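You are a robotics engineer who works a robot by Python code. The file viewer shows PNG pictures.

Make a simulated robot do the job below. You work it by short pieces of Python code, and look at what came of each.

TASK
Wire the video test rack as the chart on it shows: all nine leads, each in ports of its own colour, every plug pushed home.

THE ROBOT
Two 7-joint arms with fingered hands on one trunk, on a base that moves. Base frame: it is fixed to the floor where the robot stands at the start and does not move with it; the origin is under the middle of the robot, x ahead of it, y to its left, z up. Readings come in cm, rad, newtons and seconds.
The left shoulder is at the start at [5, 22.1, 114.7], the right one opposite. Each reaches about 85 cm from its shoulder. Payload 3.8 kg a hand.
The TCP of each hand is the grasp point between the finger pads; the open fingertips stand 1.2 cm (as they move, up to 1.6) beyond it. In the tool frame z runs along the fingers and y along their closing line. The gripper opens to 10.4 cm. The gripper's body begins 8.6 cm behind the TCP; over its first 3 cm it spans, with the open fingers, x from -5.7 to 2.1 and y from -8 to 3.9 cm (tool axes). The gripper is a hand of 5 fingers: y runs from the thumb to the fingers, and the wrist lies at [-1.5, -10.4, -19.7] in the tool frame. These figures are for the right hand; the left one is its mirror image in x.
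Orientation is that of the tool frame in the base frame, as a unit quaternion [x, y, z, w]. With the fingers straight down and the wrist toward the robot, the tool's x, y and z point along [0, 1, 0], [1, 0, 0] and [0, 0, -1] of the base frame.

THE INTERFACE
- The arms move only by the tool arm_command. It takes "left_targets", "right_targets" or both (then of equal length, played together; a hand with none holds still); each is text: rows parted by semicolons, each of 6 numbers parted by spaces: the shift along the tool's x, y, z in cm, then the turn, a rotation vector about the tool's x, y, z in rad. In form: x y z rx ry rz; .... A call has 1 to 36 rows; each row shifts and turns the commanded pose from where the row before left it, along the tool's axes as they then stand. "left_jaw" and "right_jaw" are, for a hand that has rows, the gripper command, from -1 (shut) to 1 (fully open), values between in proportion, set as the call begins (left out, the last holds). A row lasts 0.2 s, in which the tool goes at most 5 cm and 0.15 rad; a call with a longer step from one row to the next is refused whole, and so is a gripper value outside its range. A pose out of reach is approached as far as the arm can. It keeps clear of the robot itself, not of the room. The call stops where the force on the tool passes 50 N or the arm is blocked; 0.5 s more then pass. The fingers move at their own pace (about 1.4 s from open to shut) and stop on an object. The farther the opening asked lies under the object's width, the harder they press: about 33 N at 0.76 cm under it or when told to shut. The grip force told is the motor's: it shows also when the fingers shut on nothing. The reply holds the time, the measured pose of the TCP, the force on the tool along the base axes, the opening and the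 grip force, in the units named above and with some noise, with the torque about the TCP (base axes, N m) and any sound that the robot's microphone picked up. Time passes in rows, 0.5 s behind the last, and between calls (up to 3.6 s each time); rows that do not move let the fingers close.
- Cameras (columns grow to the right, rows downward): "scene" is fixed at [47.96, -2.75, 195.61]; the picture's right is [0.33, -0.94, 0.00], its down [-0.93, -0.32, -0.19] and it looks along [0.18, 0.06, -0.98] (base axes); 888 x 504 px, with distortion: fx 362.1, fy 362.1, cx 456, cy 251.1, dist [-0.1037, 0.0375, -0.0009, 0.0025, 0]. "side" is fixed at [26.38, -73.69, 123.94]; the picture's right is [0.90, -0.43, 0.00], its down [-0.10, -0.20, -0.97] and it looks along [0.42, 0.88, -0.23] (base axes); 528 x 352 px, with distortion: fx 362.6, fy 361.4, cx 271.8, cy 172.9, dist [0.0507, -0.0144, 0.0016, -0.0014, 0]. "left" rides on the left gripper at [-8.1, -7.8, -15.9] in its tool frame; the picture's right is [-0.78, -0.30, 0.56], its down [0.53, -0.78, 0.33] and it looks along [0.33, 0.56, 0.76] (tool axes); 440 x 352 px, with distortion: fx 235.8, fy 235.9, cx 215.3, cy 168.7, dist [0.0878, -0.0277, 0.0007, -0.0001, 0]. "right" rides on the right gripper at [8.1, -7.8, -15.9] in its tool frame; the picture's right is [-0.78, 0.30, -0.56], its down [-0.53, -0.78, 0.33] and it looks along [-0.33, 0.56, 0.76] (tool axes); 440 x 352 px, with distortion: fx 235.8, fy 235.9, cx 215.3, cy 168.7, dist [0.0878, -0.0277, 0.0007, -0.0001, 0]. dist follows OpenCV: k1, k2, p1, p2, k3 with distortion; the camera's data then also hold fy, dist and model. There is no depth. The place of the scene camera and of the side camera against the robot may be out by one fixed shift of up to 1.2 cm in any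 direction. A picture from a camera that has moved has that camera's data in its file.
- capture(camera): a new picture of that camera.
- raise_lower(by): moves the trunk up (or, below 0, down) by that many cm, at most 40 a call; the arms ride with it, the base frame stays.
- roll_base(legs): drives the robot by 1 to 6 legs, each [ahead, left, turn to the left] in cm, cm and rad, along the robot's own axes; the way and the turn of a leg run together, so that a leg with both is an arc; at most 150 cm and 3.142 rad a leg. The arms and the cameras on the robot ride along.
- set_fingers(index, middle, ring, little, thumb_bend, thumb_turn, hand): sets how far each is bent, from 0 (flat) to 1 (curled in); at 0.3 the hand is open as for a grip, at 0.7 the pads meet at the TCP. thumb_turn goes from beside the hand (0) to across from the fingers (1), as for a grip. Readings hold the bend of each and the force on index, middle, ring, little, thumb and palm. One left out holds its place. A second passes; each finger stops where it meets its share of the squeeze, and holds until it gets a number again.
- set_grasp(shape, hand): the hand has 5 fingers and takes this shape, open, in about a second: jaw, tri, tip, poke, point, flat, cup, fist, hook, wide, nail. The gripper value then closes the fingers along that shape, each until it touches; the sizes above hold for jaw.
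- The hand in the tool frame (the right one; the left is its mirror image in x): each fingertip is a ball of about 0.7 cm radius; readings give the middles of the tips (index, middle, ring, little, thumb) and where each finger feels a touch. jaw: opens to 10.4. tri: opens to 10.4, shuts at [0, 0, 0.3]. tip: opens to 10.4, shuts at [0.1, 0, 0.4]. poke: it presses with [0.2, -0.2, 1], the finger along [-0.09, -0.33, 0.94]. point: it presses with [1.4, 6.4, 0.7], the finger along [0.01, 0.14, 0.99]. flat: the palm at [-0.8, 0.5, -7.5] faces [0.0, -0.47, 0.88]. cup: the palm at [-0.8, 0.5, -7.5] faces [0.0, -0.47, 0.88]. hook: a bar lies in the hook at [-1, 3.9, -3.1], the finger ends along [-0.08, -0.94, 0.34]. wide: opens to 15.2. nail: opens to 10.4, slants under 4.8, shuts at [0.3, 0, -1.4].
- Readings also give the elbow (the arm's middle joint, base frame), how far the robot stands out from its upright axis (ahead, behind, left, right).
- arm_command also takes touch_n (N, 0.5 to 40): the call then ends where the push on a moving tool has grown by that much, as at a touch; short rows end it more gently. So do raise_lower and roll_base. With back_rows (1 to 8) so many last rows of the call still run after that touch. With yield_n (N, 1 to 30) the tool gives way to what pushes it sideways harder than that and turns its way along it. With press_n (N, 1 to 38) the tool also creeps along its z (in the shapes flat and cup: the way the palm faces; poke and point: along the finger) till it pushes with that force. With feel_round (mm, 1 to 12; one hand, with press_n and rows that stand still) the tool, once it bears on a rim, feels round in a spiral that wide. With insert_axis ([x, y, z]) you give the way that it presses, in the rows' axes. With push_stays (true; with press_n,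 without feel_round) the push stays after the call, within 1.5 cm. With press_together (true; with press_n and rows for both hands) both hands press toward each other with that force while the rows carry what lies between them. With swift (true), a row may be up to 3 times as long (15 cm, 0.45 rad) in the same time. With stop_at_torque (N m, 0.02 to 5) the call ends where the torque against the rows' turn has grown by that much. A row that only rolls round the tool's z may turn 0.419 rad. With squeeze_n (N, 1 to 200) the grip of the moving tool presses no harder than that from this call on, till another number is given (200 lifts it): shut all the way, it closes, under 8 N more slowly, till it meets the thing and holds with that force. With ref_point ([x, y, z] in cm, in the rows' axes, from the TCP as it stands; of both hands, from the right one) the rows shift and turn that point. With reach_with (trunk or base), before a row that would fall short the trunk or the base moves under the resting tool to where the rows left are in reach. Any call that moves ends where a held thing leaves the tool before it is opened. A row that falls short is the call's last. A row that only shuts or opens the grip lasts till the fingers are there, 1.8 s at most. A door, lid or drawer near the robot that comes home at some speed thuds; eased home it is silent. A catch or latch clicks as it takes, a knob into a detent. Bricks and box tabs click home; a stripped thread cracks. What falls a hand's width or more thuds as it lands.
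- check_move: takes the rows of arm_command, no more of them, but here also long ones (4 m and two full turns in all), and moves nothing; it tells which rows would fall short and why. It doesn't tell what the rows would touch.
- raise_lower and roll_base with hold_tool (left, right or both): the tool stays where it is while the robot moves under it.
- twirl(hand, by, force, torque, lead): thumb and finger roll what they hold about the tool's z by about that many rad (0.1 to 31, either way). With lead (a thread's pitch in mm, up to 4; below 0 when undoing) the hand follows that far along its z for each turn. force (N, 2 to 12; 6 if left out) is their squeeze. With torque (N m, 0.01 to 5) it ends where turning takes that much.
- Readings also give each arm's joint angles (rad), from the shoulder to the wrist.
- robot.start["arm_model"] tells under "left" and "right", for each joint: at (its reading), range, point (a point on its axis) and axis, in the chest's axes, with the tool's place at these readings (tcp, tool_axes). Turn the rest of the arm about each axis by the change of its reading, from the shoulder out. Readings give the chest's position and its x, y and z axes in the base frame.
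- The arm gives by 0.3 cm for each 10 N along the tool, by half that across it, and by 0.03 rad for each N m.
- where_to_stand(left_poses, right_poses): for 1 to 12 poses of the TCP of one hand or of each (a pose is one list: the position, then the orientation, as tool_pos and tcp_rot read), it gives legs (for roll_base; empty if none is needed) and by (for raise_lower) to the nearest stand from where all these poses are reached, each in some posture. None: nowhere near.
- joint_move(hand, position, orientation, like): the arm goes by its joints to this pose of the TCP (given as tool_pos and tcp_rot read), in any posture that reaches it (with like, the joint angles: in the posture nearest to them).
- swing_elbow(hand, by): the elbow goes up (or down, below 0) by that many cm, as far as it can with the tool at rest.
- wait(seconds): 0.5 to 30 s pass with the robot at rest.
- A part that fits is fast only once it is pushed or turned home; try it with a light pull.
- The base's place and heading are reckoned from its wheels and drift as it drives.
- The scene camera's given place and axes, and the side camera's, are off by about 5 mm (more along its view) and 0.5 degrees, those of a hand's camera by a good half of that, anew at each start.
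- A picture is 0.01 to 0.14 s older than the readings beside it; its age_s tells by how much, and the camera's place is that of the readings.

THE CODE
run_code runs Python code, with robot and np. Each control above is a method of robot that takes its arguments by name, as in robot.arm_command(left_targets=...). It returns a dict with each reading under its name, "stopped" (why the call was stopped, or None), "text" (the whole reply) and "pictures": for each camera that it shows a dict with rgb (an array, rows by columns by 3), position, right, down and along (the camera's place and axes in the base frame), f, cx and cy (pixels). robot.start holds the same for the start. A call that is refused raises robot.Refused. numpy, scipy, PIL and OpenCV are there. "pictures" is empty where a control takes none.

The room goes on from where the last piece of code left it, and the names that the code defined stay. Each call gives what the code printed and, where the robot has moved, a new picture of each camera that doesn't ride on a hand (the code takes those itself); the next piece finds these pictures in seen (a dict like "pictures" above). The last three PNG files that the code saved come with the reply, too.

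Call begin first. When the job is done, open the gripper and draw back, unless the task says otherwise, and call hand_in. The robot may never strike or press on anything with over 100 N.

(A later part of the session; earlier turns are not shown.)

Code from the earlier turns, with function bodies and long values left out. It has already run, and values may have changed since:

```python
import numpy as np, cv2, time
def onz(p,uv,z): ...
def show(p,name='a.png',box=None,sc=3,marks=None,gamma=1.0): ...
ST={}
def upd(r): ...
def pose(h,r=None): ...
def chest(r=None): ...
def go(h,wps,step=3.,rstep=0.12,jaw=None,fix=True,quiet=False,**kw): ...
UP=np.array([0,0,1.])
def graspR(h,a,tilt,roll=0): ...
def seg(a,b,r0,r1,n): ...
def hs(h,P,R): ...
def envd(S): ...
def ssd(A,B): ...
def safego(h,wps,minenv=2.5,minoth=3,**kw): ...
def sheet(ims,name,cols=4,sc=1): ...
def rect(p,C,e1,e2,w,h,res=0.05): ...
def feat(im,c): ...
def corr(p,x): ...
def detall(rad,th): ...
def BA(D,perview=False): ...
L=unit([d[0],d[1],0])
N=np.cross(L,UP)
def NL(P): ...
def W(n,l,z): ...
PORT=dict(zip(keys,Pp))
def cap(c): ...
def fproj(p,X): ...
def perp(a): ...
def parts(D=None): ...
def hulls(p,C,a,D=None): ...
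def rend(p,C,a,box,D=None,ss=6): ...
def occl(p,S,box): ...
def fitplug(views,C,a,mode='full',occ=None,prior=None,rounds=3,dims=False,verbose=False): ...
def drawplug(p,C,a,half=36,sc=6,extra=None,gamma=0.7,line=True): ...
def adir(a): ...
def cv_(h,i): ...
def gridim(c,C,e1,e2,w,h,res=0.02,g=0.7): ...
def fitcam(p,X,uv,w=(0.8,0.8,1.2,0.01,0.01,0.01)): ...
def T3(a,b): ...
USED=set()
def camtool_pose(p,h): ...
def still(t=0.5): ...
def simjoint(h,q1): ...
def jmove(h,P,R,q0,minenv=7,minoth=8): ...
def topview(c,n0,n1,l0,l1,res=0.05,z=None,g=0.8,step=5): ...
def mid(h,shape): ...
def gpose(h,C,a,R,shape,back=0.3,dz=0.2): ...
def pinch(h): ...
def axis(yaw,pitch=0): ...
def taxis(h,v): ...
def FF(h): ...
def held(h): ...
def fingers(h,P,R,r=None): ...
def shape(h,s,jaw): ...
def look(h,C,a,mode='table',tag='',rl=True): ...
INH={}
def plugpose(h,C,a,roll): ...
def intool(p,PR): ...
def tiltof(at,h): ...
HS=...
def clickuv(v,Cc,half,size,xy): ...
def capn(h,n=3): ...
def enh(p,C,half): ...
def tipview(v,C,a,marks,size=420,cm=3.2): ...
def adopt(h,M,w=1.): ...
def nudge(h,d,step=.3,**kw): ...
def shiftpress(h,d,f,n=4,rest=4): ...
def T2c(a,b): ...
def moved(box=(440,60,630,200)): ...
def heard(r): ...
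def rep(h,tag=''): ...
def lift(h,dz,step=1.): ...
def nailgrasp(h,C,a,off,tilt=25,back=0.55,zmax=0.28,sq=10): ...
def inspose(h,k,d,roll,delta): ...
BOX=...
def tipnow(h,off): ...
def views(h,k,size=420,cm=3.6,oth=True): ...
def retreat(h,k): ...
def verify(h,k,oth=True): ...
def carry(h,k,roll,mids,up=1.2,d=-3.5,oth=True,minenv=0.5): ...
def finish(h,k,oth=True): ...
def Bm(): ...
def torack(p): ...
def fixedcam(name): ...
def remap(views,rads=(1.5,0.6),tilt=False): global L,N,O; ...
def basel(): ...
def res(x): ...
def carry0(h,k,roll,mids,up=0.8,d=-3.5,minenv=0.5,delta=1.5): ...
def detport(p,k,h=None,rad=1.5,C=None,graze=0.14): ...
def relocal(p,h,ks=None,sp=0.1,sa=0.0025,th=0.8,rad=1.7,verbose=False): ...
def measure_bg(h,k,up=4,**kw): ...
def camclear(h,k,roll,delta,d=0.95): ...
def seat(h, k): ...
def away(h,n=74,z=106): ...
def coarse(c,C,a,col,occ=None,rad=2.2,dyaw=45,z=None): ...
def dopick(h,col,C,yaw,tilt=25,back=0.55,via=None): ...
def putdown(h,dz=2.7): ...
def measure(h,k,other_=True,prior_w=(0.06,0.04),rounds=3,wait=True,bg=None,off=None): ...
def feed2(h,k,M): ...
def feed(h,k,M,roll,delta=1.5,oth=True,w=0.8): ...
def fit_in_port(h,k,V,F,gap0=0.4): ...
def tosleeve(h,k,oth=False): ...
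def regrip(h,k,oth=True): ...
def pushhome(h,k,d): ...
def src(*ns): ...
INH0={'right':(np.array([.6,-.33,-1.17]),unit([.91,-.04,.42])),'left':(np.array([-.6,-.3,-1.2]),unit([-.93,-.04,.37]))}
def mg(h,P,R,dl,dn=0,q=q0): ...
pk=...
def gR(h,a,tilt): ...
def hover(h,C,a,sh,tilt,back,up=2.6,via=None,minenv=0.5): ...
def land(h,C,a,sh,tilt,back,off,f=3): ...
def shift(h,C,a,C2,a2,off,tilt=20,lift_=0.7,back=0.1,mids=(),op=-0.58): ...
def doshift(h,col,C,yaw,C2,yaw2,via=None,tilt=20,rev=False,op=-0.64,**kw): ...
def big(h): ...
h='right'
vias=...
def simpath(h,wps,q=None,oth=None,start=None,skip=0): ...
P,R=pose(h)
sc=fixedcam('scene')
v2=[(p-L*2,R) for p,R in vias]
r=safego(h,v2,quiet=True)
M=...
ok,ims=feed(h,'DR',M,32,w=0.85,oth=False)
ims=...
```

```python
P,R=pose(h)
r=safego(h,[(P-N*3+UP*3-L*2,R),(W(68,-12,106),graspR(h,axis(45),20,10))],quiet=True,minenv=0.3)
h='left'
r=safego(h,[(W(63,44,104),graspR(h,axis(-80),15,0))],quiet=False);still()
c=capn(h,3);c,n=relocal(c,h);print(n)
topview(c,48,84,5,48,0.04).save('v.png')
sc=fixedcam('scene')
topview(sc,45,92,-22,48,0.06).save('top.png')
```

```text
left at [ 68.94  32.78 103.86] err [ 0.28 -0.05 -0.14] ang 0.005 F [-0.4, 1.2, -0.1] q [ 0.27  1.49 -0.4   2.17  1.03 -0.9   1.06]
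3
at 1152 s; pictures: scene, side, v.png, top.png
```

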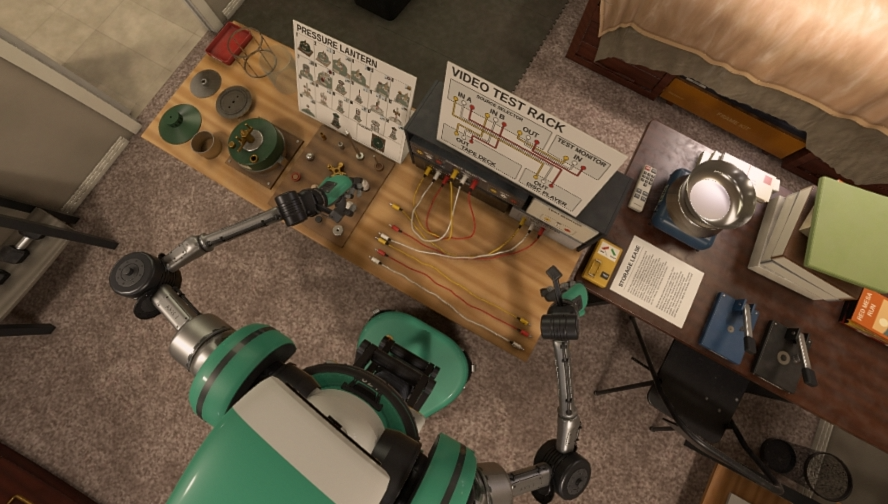

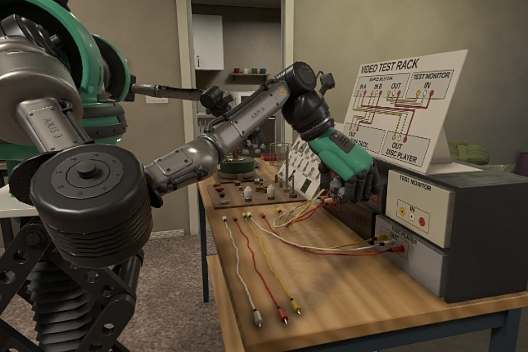

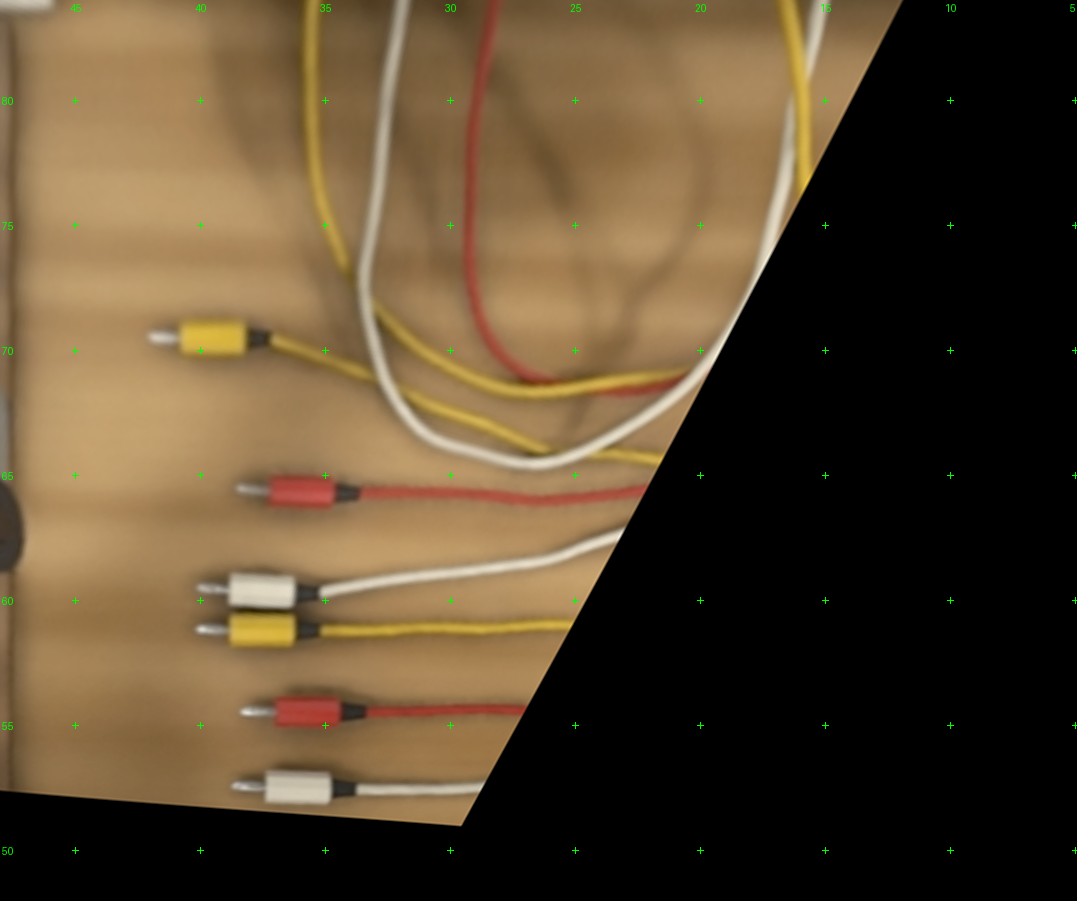

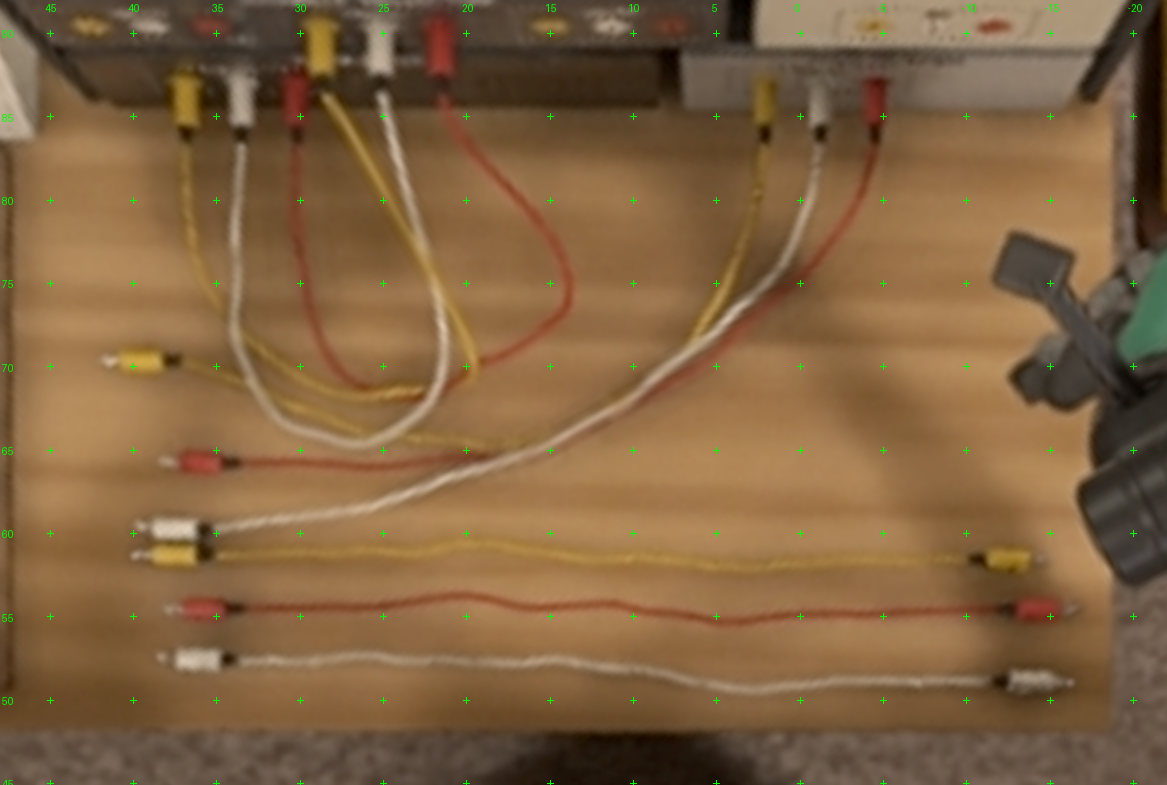

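```python
for b in BOX:
    if not b[0].startswith('chart'): print(b)
print(len(HS));print(HS[24:].round(1))
sc=fixedcam('scene');sd=fixedcam('side')
for nm,uv in(('BL',(296,108)),('BR',(403,163))): print(nm,NL(onz(sc,uv,86.1)))
a=show(sc,None,(270,0,450,260),4);a.save('v.png')
show(sd,None,(190,100,370,240),5).save('v2.png')
cp,cR=chest()
INH.update(INH0)
for dl in (15,22,30,38,45):
    print('base l',round(basel()[1]+dl),[ (k,ro,mg('right',*inspose('right',k,0.9,ro,1.5),dl)) for k,ro in(('AR',5),('AW',-22),('AY',-22),('AY',-15))],[pk('right',n,l,90,22,'nail') for n,l in((64,36),(70,39))])
for k,ro in(('AR',5),('AW',-22),('AY',-22)):
    P,R=inspose('right',k,0.9,ro,1.5);H=hs('right',P,R);print(k,envd(H[8:]),'cam',NL(H[38,:3]),'wrist',NL(P+R@[-1.5,-10.4,-19.7]))
```

```text
('desk', (78, 150), (-200, -21), (0, 82.3))
('table', (46, 125), (-19, 140), (0, 86.1))
('rack', (85.6, 115), (-17.6, 43.1), (80, 108.5))
('parts', (50, 84), (47, 78), (80, 90))
('mantle', (61, 72.5), (49, 52.5), (80, 92.6))
('rod2', (77.8, 80.8), (50, 53), (80, 95.4))
('rod', (77.6, 80.8), (56.8, 60.2), (80, 104.8))
('lantern', (55, 75), (78, 98), (80, 97))
('burner', (60, 70), (84, 93), (80, 102))
('lrest', (48, 100), (98, 140), (80, 100))
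('lch0', (83.8, 110), (45.8, 89), (80, 93))
('lch1', (87, 110), (45.8, 89), (93, 100))
('lch2', (91, 110), (45.8, 89), (100, 106))
('lch3', (94, 110), (45.8, 89), (106, 113))
45
[[ -4.4   1.8  -4.7   0.8]
 [ -1.   -0.6  -5.8   0.8]
 [ -2.3  -0.7  -6.3   0.8]
 [ -3.6  -0.8  -6.8   0.8]
 [ -0.2   2.   -7.3   2. ]
 [ -1.9   2.   -7.6   2. ]
 [ -3.6   2.   -8.    2. ]
 [ -1.5   0.   -9.5   3.7]
 [ -1.5  -2.5 -11.    3.8]
 [ -1.5  -5.  -12.5   3.9]
 [ -1.5  -5.  -12.5   3.9]
 [ -1.5  -6.8 -14.9   4. ]
 [ -1.5  -8.6 -17.3   4.2]
 [ -1.5 -10.4 -19.7   4.3]
 [  8.8  -8.4 -17.4   1.4]
 [  8.8  -8.4 -17.4   0.6]
 [  6.5  -8.1 -16.9   0.6]
 [  4.3  -7.8 -16.5   0.6]
 [  2.   -7.5 -16.    0.6]
 [  0.    1.6   0.4   0. ]
 [  0.   -1.7   0.3   0. ]]
BL [84.29 89.42 86.1 ]
BR [84.58 45.39 86.1 ]
base l 30 [('AR', 5, 'X'), ('AW', -22, 'X'), ('AY', -22, 'X'), ('AY', -15, 'X')] ['0.80/12', '0.63/12']
base l 37 [('AR', 5, '0.11/8'), ('AW', -22, 'X'), ('AY', -22, 'X'), ('AY', -15, 'X')] ['0.75/12', '0.82/12']
base l 45 [('AR', 5, '0.34/8'), ('AW', -22, 'X'), ('AY', -22, 'X'), ('AY', -15, 'X')] ['0.68/12', '0.92/12']
base l 53 [('AR', 5, '0.35/8'), ('AW', -22, '0.30/3'), ('AY', -22, '0.10/1'), ('AY', -15, '0.26/3')] ['0.67/12', '0.89/12']
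base l 60 [('AR', 5, '0.40/8'), ('AW', -22, '0.36/3'), ('AY', -22, '0.33/1'), ('AY', -15, '0.33/3')] ['0.72/12', '0.92/12']
AR (1.2, 'rack', 2) cam [ 84.57  38.57 117.85] wrist [ 74.37  41.22 115.6 ]
AW (1.2, 'rack', 2) cam [ 84.56  49.56 112.89] wrist [ 74.36  50.9  109.68]
AY (1.2, 'rack', 2) cam [ 84.58  52.77 112.89] wrist [ 74.37  54.11 109.68]
at 1152 s; pictures: v.png, v2.png
```

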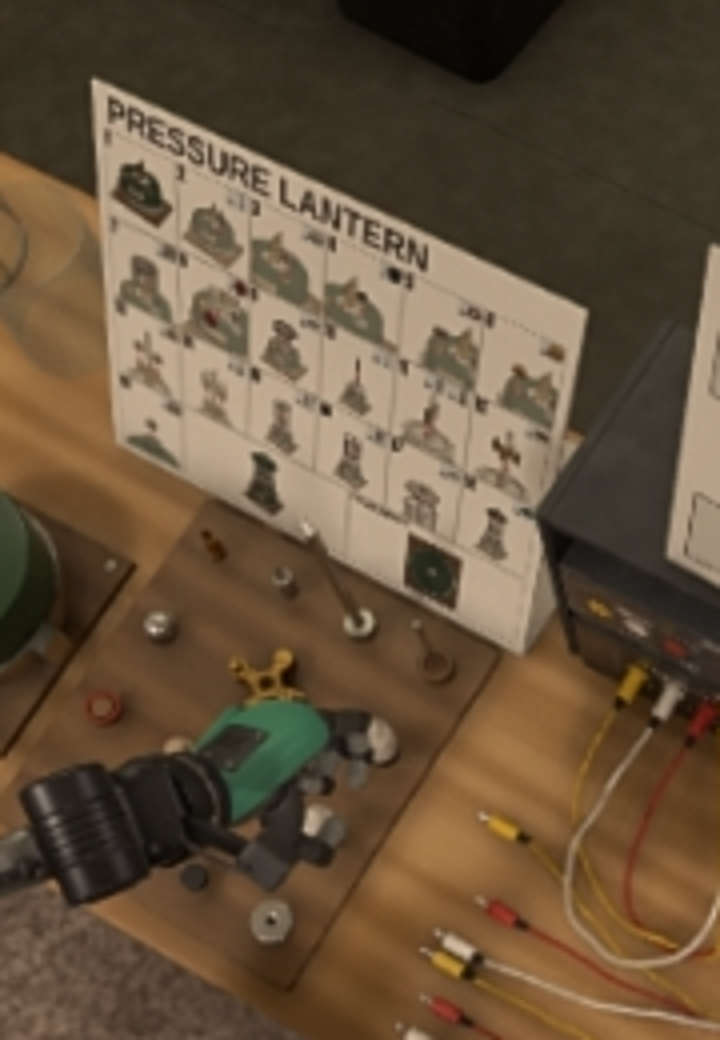

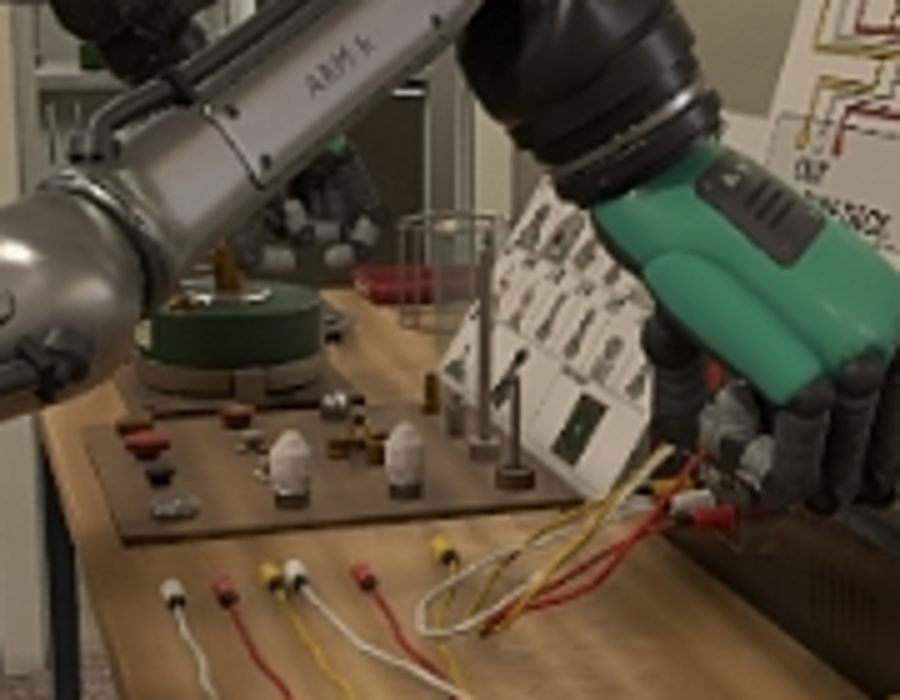

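```python
for uv in((115,246),(53,328),(25,215),(0,300)):
    print(uv,[NL(onz(sc,uv,z)).round(0) for z in(0,50,90,110)])
print(NL(ST['left_elbow']),NL(ST['right_elbow']),{k:v for k,v in ST.items() if 'stands' in k or 'extent' in k})
show(sc,None,(0,120,300,420),3).save('v.png')
show(robot.start['pictures']['scene'],None,(0,120,300,420),3).save('v2.png')
```

```text
(115, 246) [array([-14., 201.,   0.]), array([  2., 151.,  50.]), array([ 14., 112.,  90.]), array([ 20.,  92., 110.])]
(53, 328) [array([-68., 201.,   0.]), array([-39., 151.,  50.]), array([-15., 112.,  90.]), array([ -4.,  92., 110.])]
(25, 215) [array([-26., 261.,   0.]), array([ -7., 196.,  50.]), array([  8., 144.,  90.]), array([ 15., 118., 110.])]
(0, 300) [array([-70., 236.,   0.]), array([-40., 178.,  50.]), array([-16., 131.,  90.]), array([ -4., 107., 110.])]
[ 23.48  65.85 125.86] [ 31.59 -29.82 113.61] {'stands out': [54.5, 36.5, 58.1, 52.5]}
at 1152 s; pictures: v.png, v2.png
```

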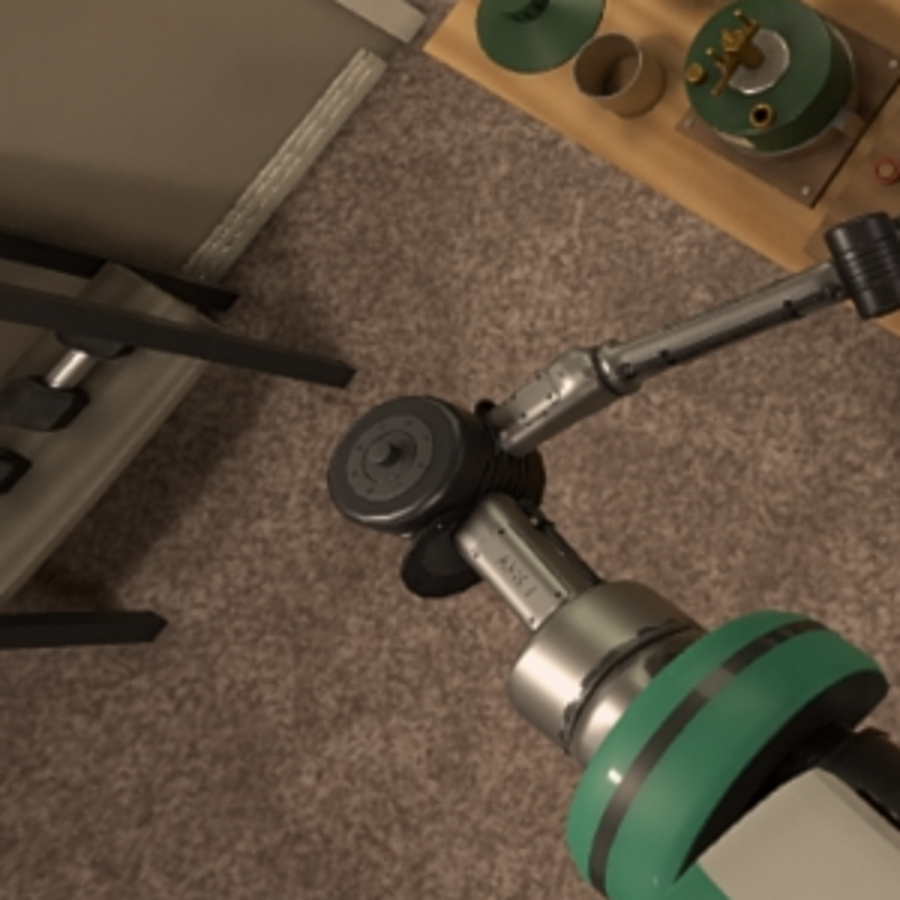

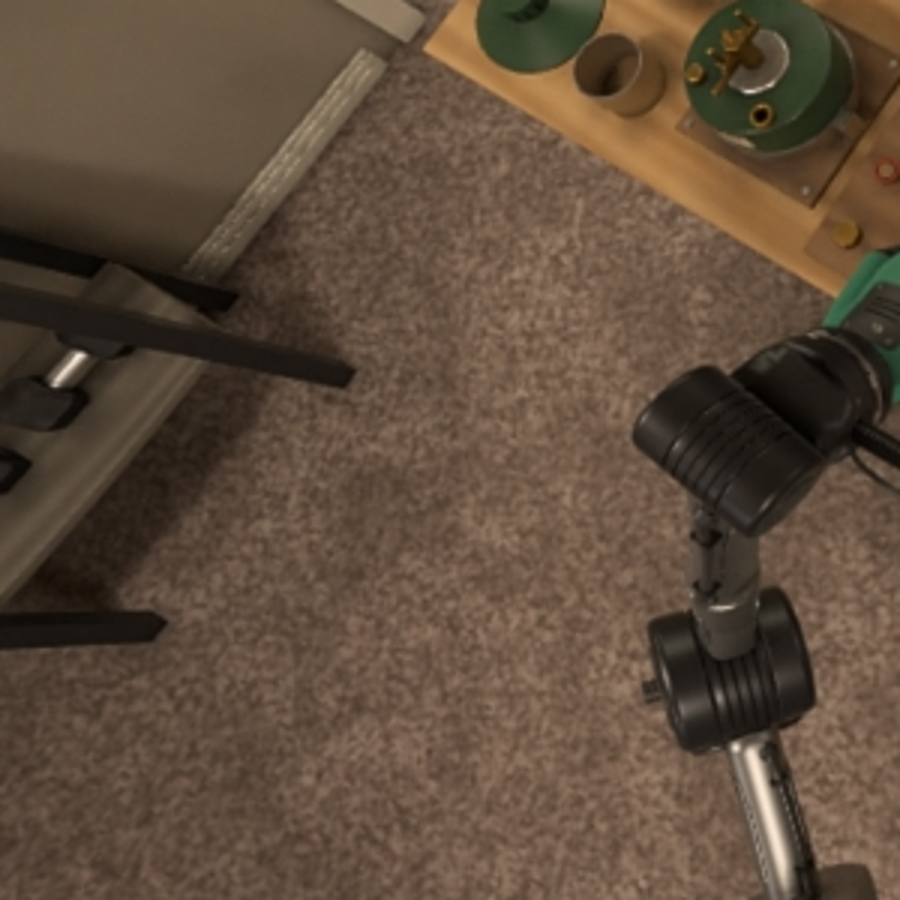

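```python
r=safego('left',[(W(64,40,122),graspR('left',axis(-60),22,25))],quiet=True)
r2=safego('right',[(W(68,-10,108),graspR('right',axis(35),25,15))],quiet=True)
if r and r2:
    r=upd(robot.roll_base(legs=[[0,40,0]]));print(r['stopped'],basel())
    still();cr=capn('right')
    h='right'
    safego(h,[(W(70,12,106),graspR(h,axis(35),25,15))],quiet=True);still();cr2=capn('right')
    safego(h,[(W(70,32,104),graspR(h,axis(35),25,10))],quiet=True);still();cr3=capn('right')
    remap([cr,cr2,cr3],rads=(2.2,1.0,0.6))
    for c in(cr,cr2,cr3): relocal(c,c['h'],verbose=True)
    sheet([cr['rgb'],cr2['rgb'],cr3['rgb']],'v.png',3,1.2)
```

```text
None [18.4  54.81  0.  ]
18 shift [ 0.26  0.78 -0.  ] deg 0.11 rms 0.48
19 shift [-0.   -0.    0.01] deg 0.02 rms 0.48
18 shift [-0.  0.  0.] deg -0.02 rms 0.47
reloc right ['AY', 'AW', 'AR', 'OY', 'OW', 'OR', 'MY'] [ 0.06  0.06 -0.01] [-0.13 -0.08 -0.03] rms 0.09
reloc right ['OY', 'OW', 'OR', 'MY', 'MR'] [-0.03  0.05  0.04] [ 0.   -0.01 -0.  ] rms 0.03
reloc right ['AY', 'AW', 'AR', 'OY', 'OW', 'OR', 'MY'] [-0.02  0.   -0.04] [ 0.07 -0.01 -0.06] rms 0.05
at 1165 s; pictures: scene, side, v.png
```

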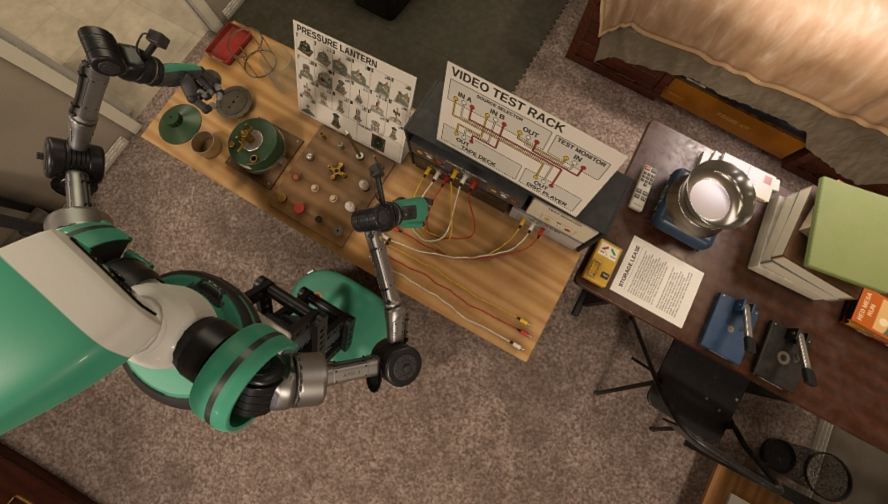

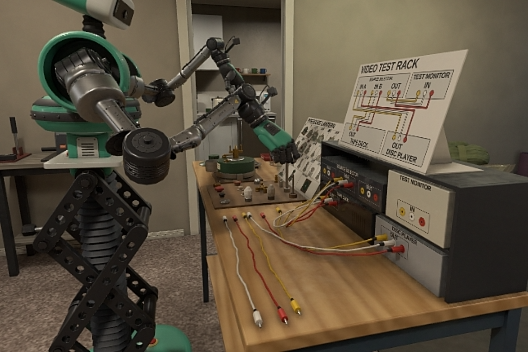

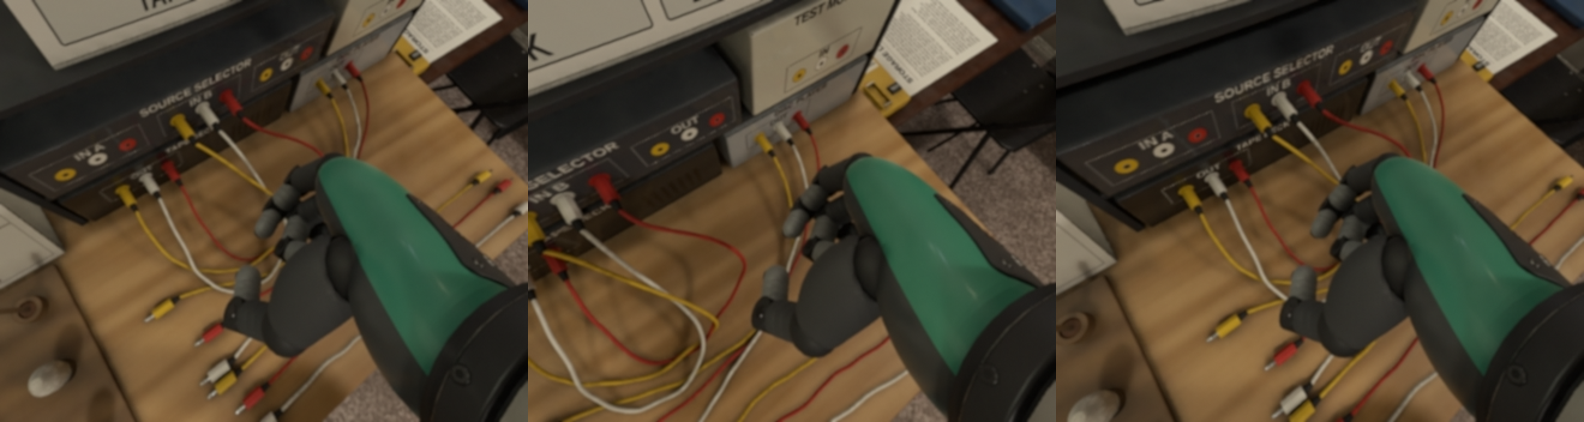

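```python
ok,ims=doshift(h,'R',(64.3,35.9),90,(66.2,37.6),86,via=(W(65,35,96),graspR(h,axis(80),15,0)),tilt=12,lift_=0.5)
print(ok)
P,R=pose(h);go(h,[(P+UP*3-N*3,R)],quiet=True);still()
c=capn(h,2);c,n=relocal(c,h);print(n)
topview(c,54,80,22,48,0.04).save('top.png')
sheet(ims+[big(h)],'v.png',3,1)
```

```text
{'e': 0.0, 'm': 0.43, 'env': (1.8, 'table', 43), 'oth': 37.7, 'q': array([ 0.48,  0.87, -0.87,  1.88,  0.47, -0.97,  1.06])}
hover ports 0 score 1.02 plug [64.36 35.69 86.72] yaw 88 e 0.06 moved 0.2
landed pinch [64.18 35.44 86.84] F [-0.  -0.1  1.1] ff [0.6, 0.1, 0.0, 0.0, 1.2, 0.1] op 2.02 tch [(0, [-0.5, 1.68, 1.13]), (4, [-0.6, -1.89, 1.05])]   
moved pinch [65.84 37.55 86.95] F [0.2 0.3 0. ] ff [2.6, 0.1, 0.0, 0.0, 2.7, 0.0] op 0.73 tch [(0, [0.09, 0.45, 0.68]), (4, [0.04, -0.8, 0.53])]   
True
4
at 1185 s; pictures: scene, side, top.png, v.png
```

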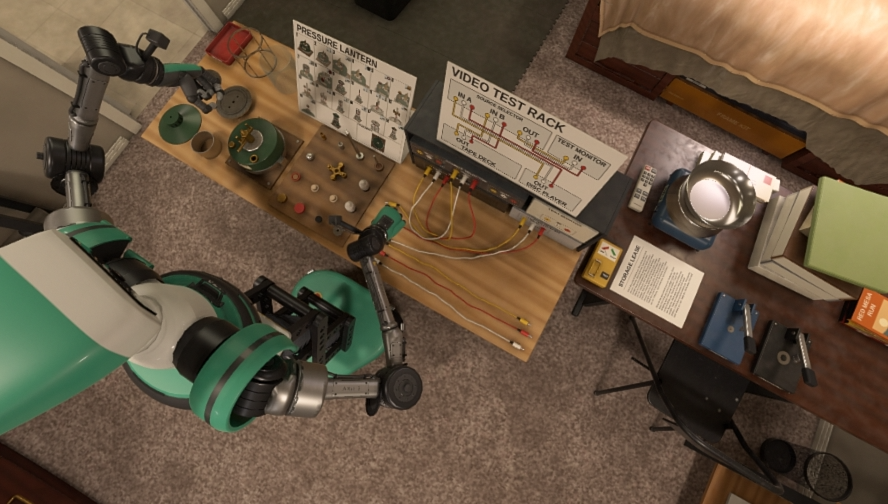

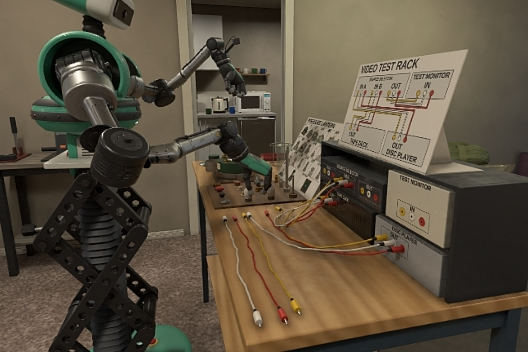

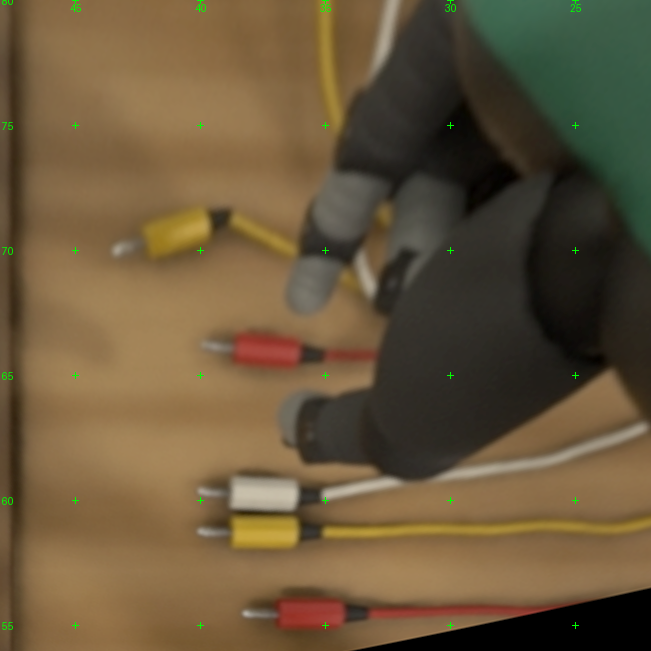

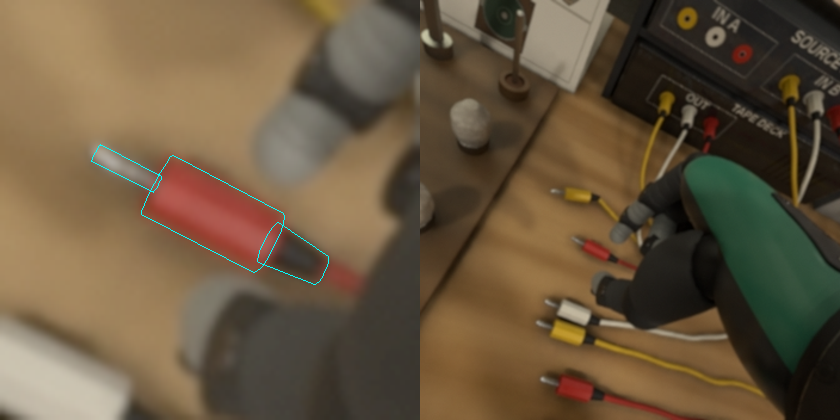

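```python
ok,ims=dopick(h,'R',(66.0,37.35),85,tilt=20,back=0.5)
print(ok)
if ok:
    ok=carry0(h,'AR',6,[(64.5,35.5,95,80,5),(67,33,101,50,8),(73,32,102,15,8)],d=-5,up=0.8)
    if ok: M=measure(h,'AR',other_=False);ims+=M['ims']
sheet(ims+[big(h)],'v.png',4,1)
sc=fixedcam('scene')
topview(sc,45,92,-22,48,0.06).save('top.png')
```

```text
hover ports 0 score 1.06 plug [65.92 37.28 86.72] yaw 85 e 0.06 moved 0.1
landed pinch [65.8  36.68 86.82] F [-0.2  0.1  0.5] ff [0.1, 0.1, 0.1, 0.1, 4.6, 0.0] op 2.02 tch [(4, [-0.24, -1.97, -0.87])]   
held ports 0 cam-read [ 0.19 -0.05  0.05] plug [65.71 37.23 86.72] [88.46  0.  ] e 0.092
in hand [ 0.77 -0.38 -1.16] [17.9 -3.4] pinch [ 0.34 -0.21 -1.52]
lifted pinch [65.63 36.66 89.08] F [ 0.1  0.  -0.4] ff [8.8, 0.1, 0.0, 0.0, 8.9, 0.0] op 0.69 tch [(0, [0.36, 0.49, -1.4]), (4, [0.34, -0.74, -1.42])]   
True
carried pinch [77.64 31.9  99.86] F [-0.2  0.2 -0.8] ff [8.5, 0.1, 0.1, 0.0, 8.6, 0.0] op 0.68 tch [(0, [0.31, 0.52, -1.26]), (4, [0.26, -0.71, -1.41])]   
ports 3 0 cam-read [-0.06  0.08  0.08] tip pred [-5.01  0.01  0.77] [0.2 1.6] fit [-5.    0.02  0.77] [0.5 1.5] e 0.10 in hand [ 0.78 -0.37 -1.16] [18.  -3.7]
at 1206 s; pictures: scene, side, v.png, top.png
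```

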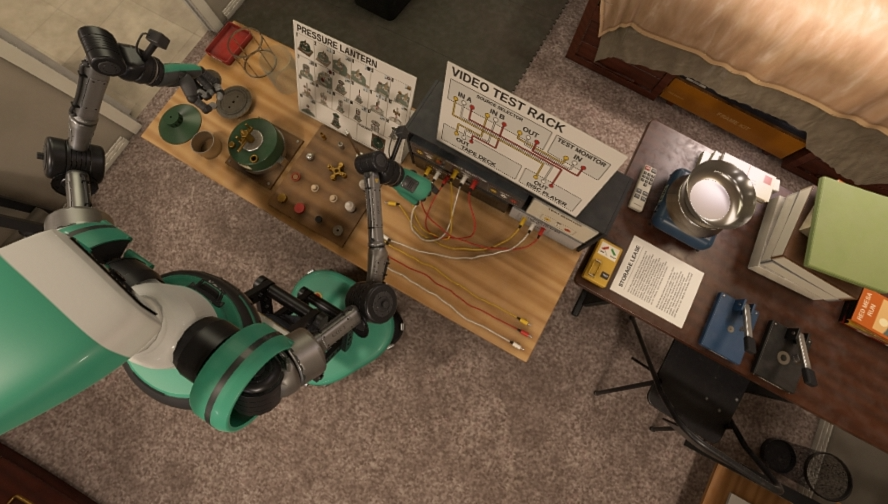

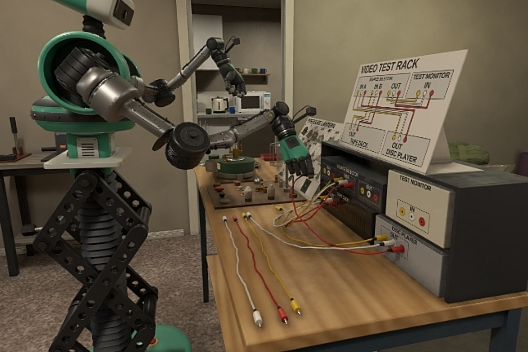

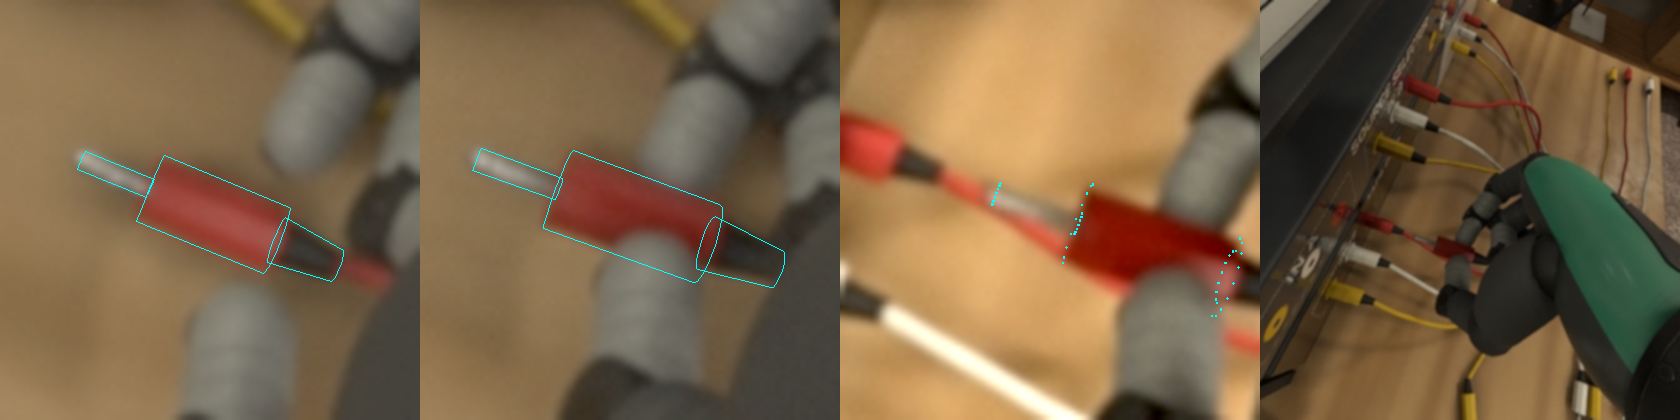

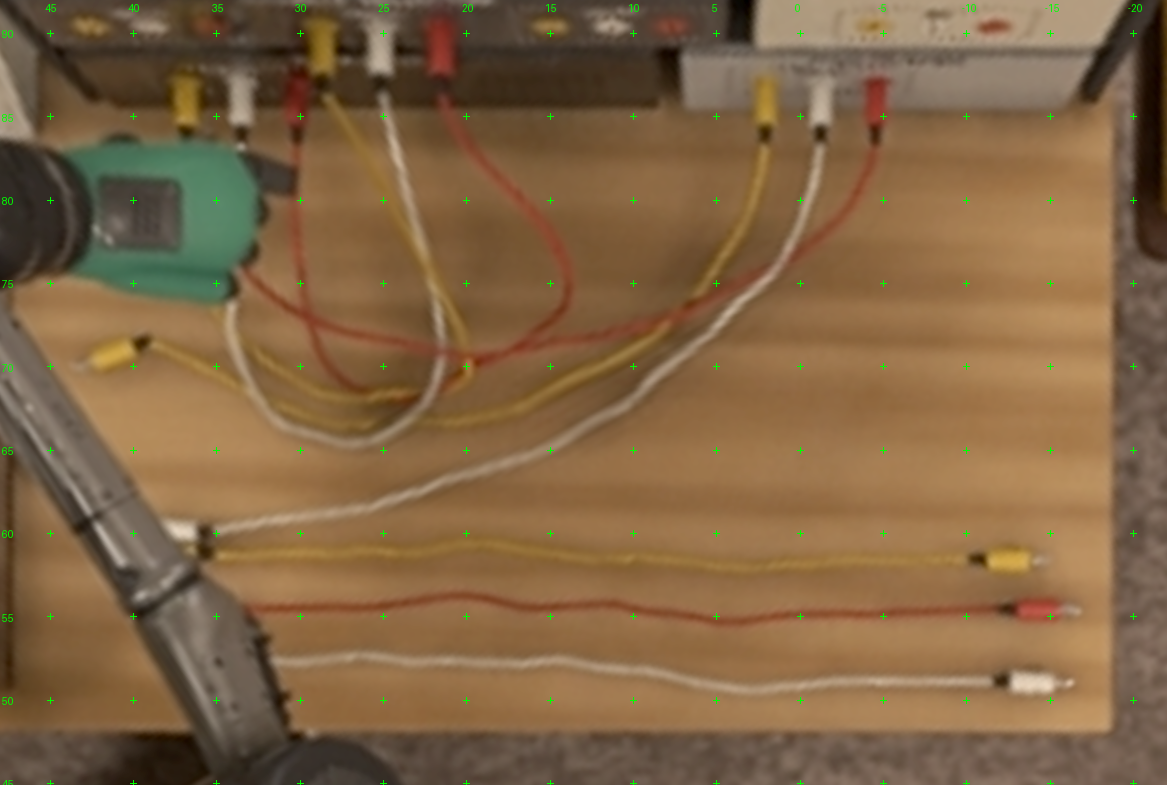

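```python
def plugS(k): return np.vstack([seg(PORT[k]-N*.3,PORT[k]-N*2.2,.6,.6,6),seg(PORT[k]-N*2.6,PORT[k]-N*3.5,.35,.25,3)])
def nbclear(h,k,roll,d=0.9):
    P,R=inspose(h,k,d,roll,1.5);F=fingers(h,P,R);H=hs(h,P,R)
    S=np.vstack([plugS(u) for u in USED if u!=k])
    return round(ssd(F,S),2),round(ssd(H[8:43],S),2),envd(H[8:43])
for ro in(0,4,8): print(ro,nbclear(h,'AR',ro))
ok,ims=feed(h,'AR',M,4,w=0.6,oth=False)
print(ok)
if ok: ims+=finish(h,'AR',oth=False)
sheet(ims+[big(h)],'v.png',4,1)
```

```text
0 (0.9, 2.47, (1.2, 'rack', 5))
4 (0.58, 2.29, (1.2, 'rack', 5))
8 (0.27, 2.13, (1.2, 'rack', 5))
delta 1.5 10.97
ports 0 0 cam-read [-0.14  0.07  0.22] tip pred [-1.91  0.04  0.16] [-0.5  1.4] fit [-1.9   0.12  0.13] [1.4 0.8] e 0.08 in hand [ 0.79 -0.37 -1.16] [18.7 -5.4]
fed [ 0.39 -0.17  0.17] pinch [83.09 31.77 99.18] F [-1.6  0.8 -0.6] ff [8.8, 0.0, 0.1, 0.0, 8.8, 0.1] op 0.69 tch [(0, [0.28, 0.56, -1.38]), (4, [0.23, -0.71, -1.4])]  STOP stopped in row 18 (right hand): the force on the tool changed by as much as 
seat [0.91 0.01 0.26] pinch [83.59 31.89 99.23] F [-5.4 -0.4  0.1] ff [8.9, 0.1, 0.0, 0.1, 8.8, 0.0] op 0.69 tch [(0, [0.35, 0.52, -1.28]), (4, [0.2, -0.72, -1.44])]   
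True
AR gap 0.48 [3.1 0.4] side [-0.11 -0.01] e 0.11
ports 0 to sleeve [ 0.02  0.12 -0.42] along u -0.42
shut pinch [82.15 32.14 98.81] F [-0.5 -0.4  0.2] ff [5.1, 0.0, 0.0, 0.1, 4.7, 0.0] op 0.3 tch [(0, [0.58, 0.18, -1.56]), (4, [0.47, -0.5, -1.58])]   
touch beyond the tips -0.05
press14 pinch [82.38 31.94 98.97] F [-7.5 -0.7  0.2] ff [12.3, 0.1, 0.0, 0.0, 7.9, 0.0] op 0.21 tch [(0, [0.53, 0.33, -1.51]), (4, [0.36, -0.41, -1.72])]   
press19 pinch [82.73 31.81 98.65] F [-12.1  -0.8  -0.1] ff [14.8, 0.0, 0.0, 0.0, 8.2, 0.0] op 0.25 tch [(0, [0.71, 0.38, -1.46]), (4, [0.39, -0.51, -1.73])]   HEARD snap
SNAP
right at [ 84.67  18.62 100.44] err [ 0.53 -0.11  0.2 ] ang 0.010 F [0.1, 0.0, 0.6] q [ 0.97  0.23 -0.7   1.14  0.01 -1.85  2.09]
AR gap -0.07 [2.4 0.8] side [-0.1  -0.01] e 0.12
at 1233 s; pictures: scene, side, v.png
```

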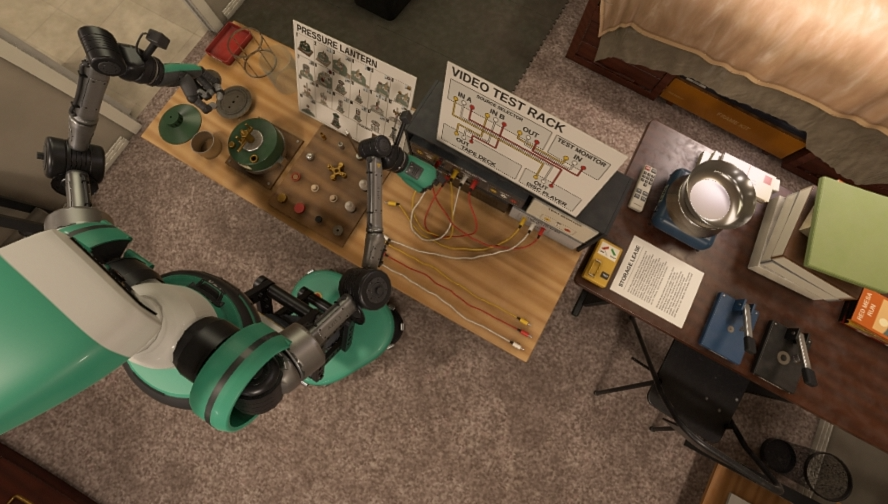

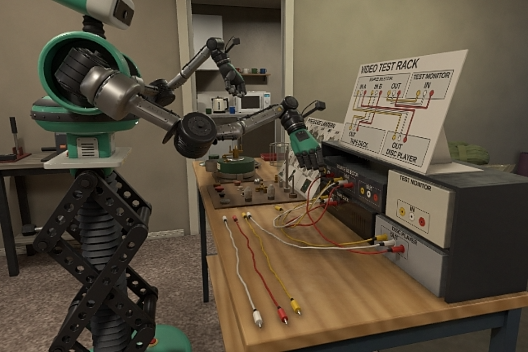

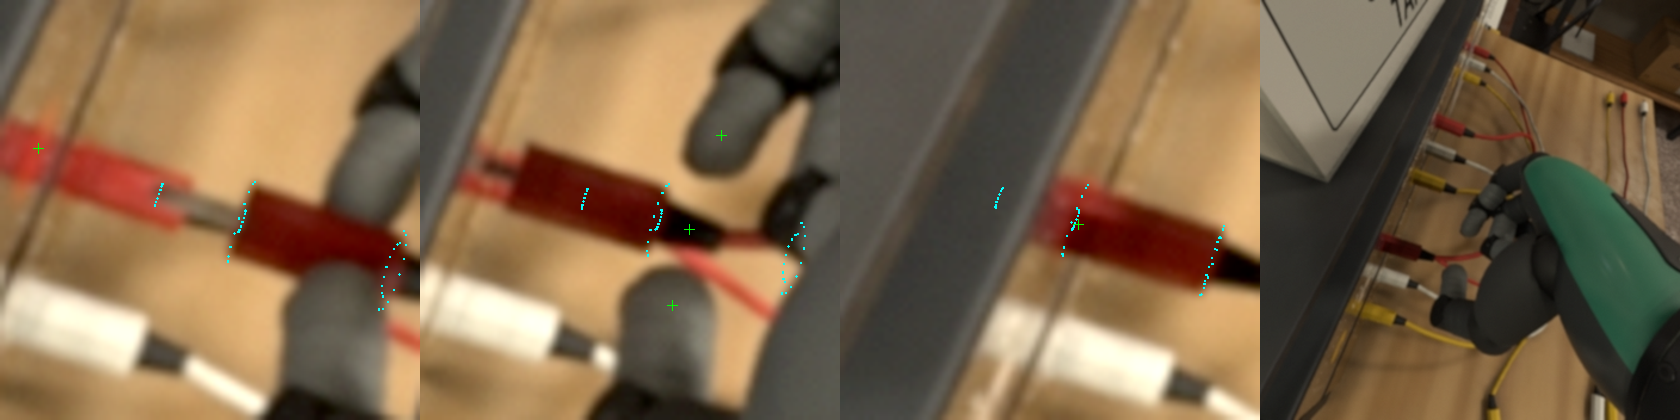

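```python
P,R=pose(h)
r=safego(h,[(P-N*3+UP*2.5,R),(W(70,30,106),graspR(h,axis(40),20,10))],quiet=True,minenv=0.3)
ok,ims=doshift(h,'Y',(58.4,-12.4),-90,(58.9,-16.4),-90,via=[(W(62,5,104),graspR(h,axis(70),15,5)),(W(59,-11,95),graspR(h,axis(88),10,0))],tilt=10,rev=True,op=-0.66,lift_=0.5)
print(ok)
sheet(ims+[big(h)],'v.png',3,1)
sc=fixedcam('scene')
topview(sc,45,92,-22,48,0.06).save('top.png')
```

```text
{'e': 3.65, 'm': 0.0, 'env': (1.8, 'table', 43), 'oth': 45.5, 'q': array([ 0.95,  0.97, -0.14,  0.03,  1.4 , -1.17, -1.28])}
False
at 1236 s; pictures: scene, side, v.png, top.png
```

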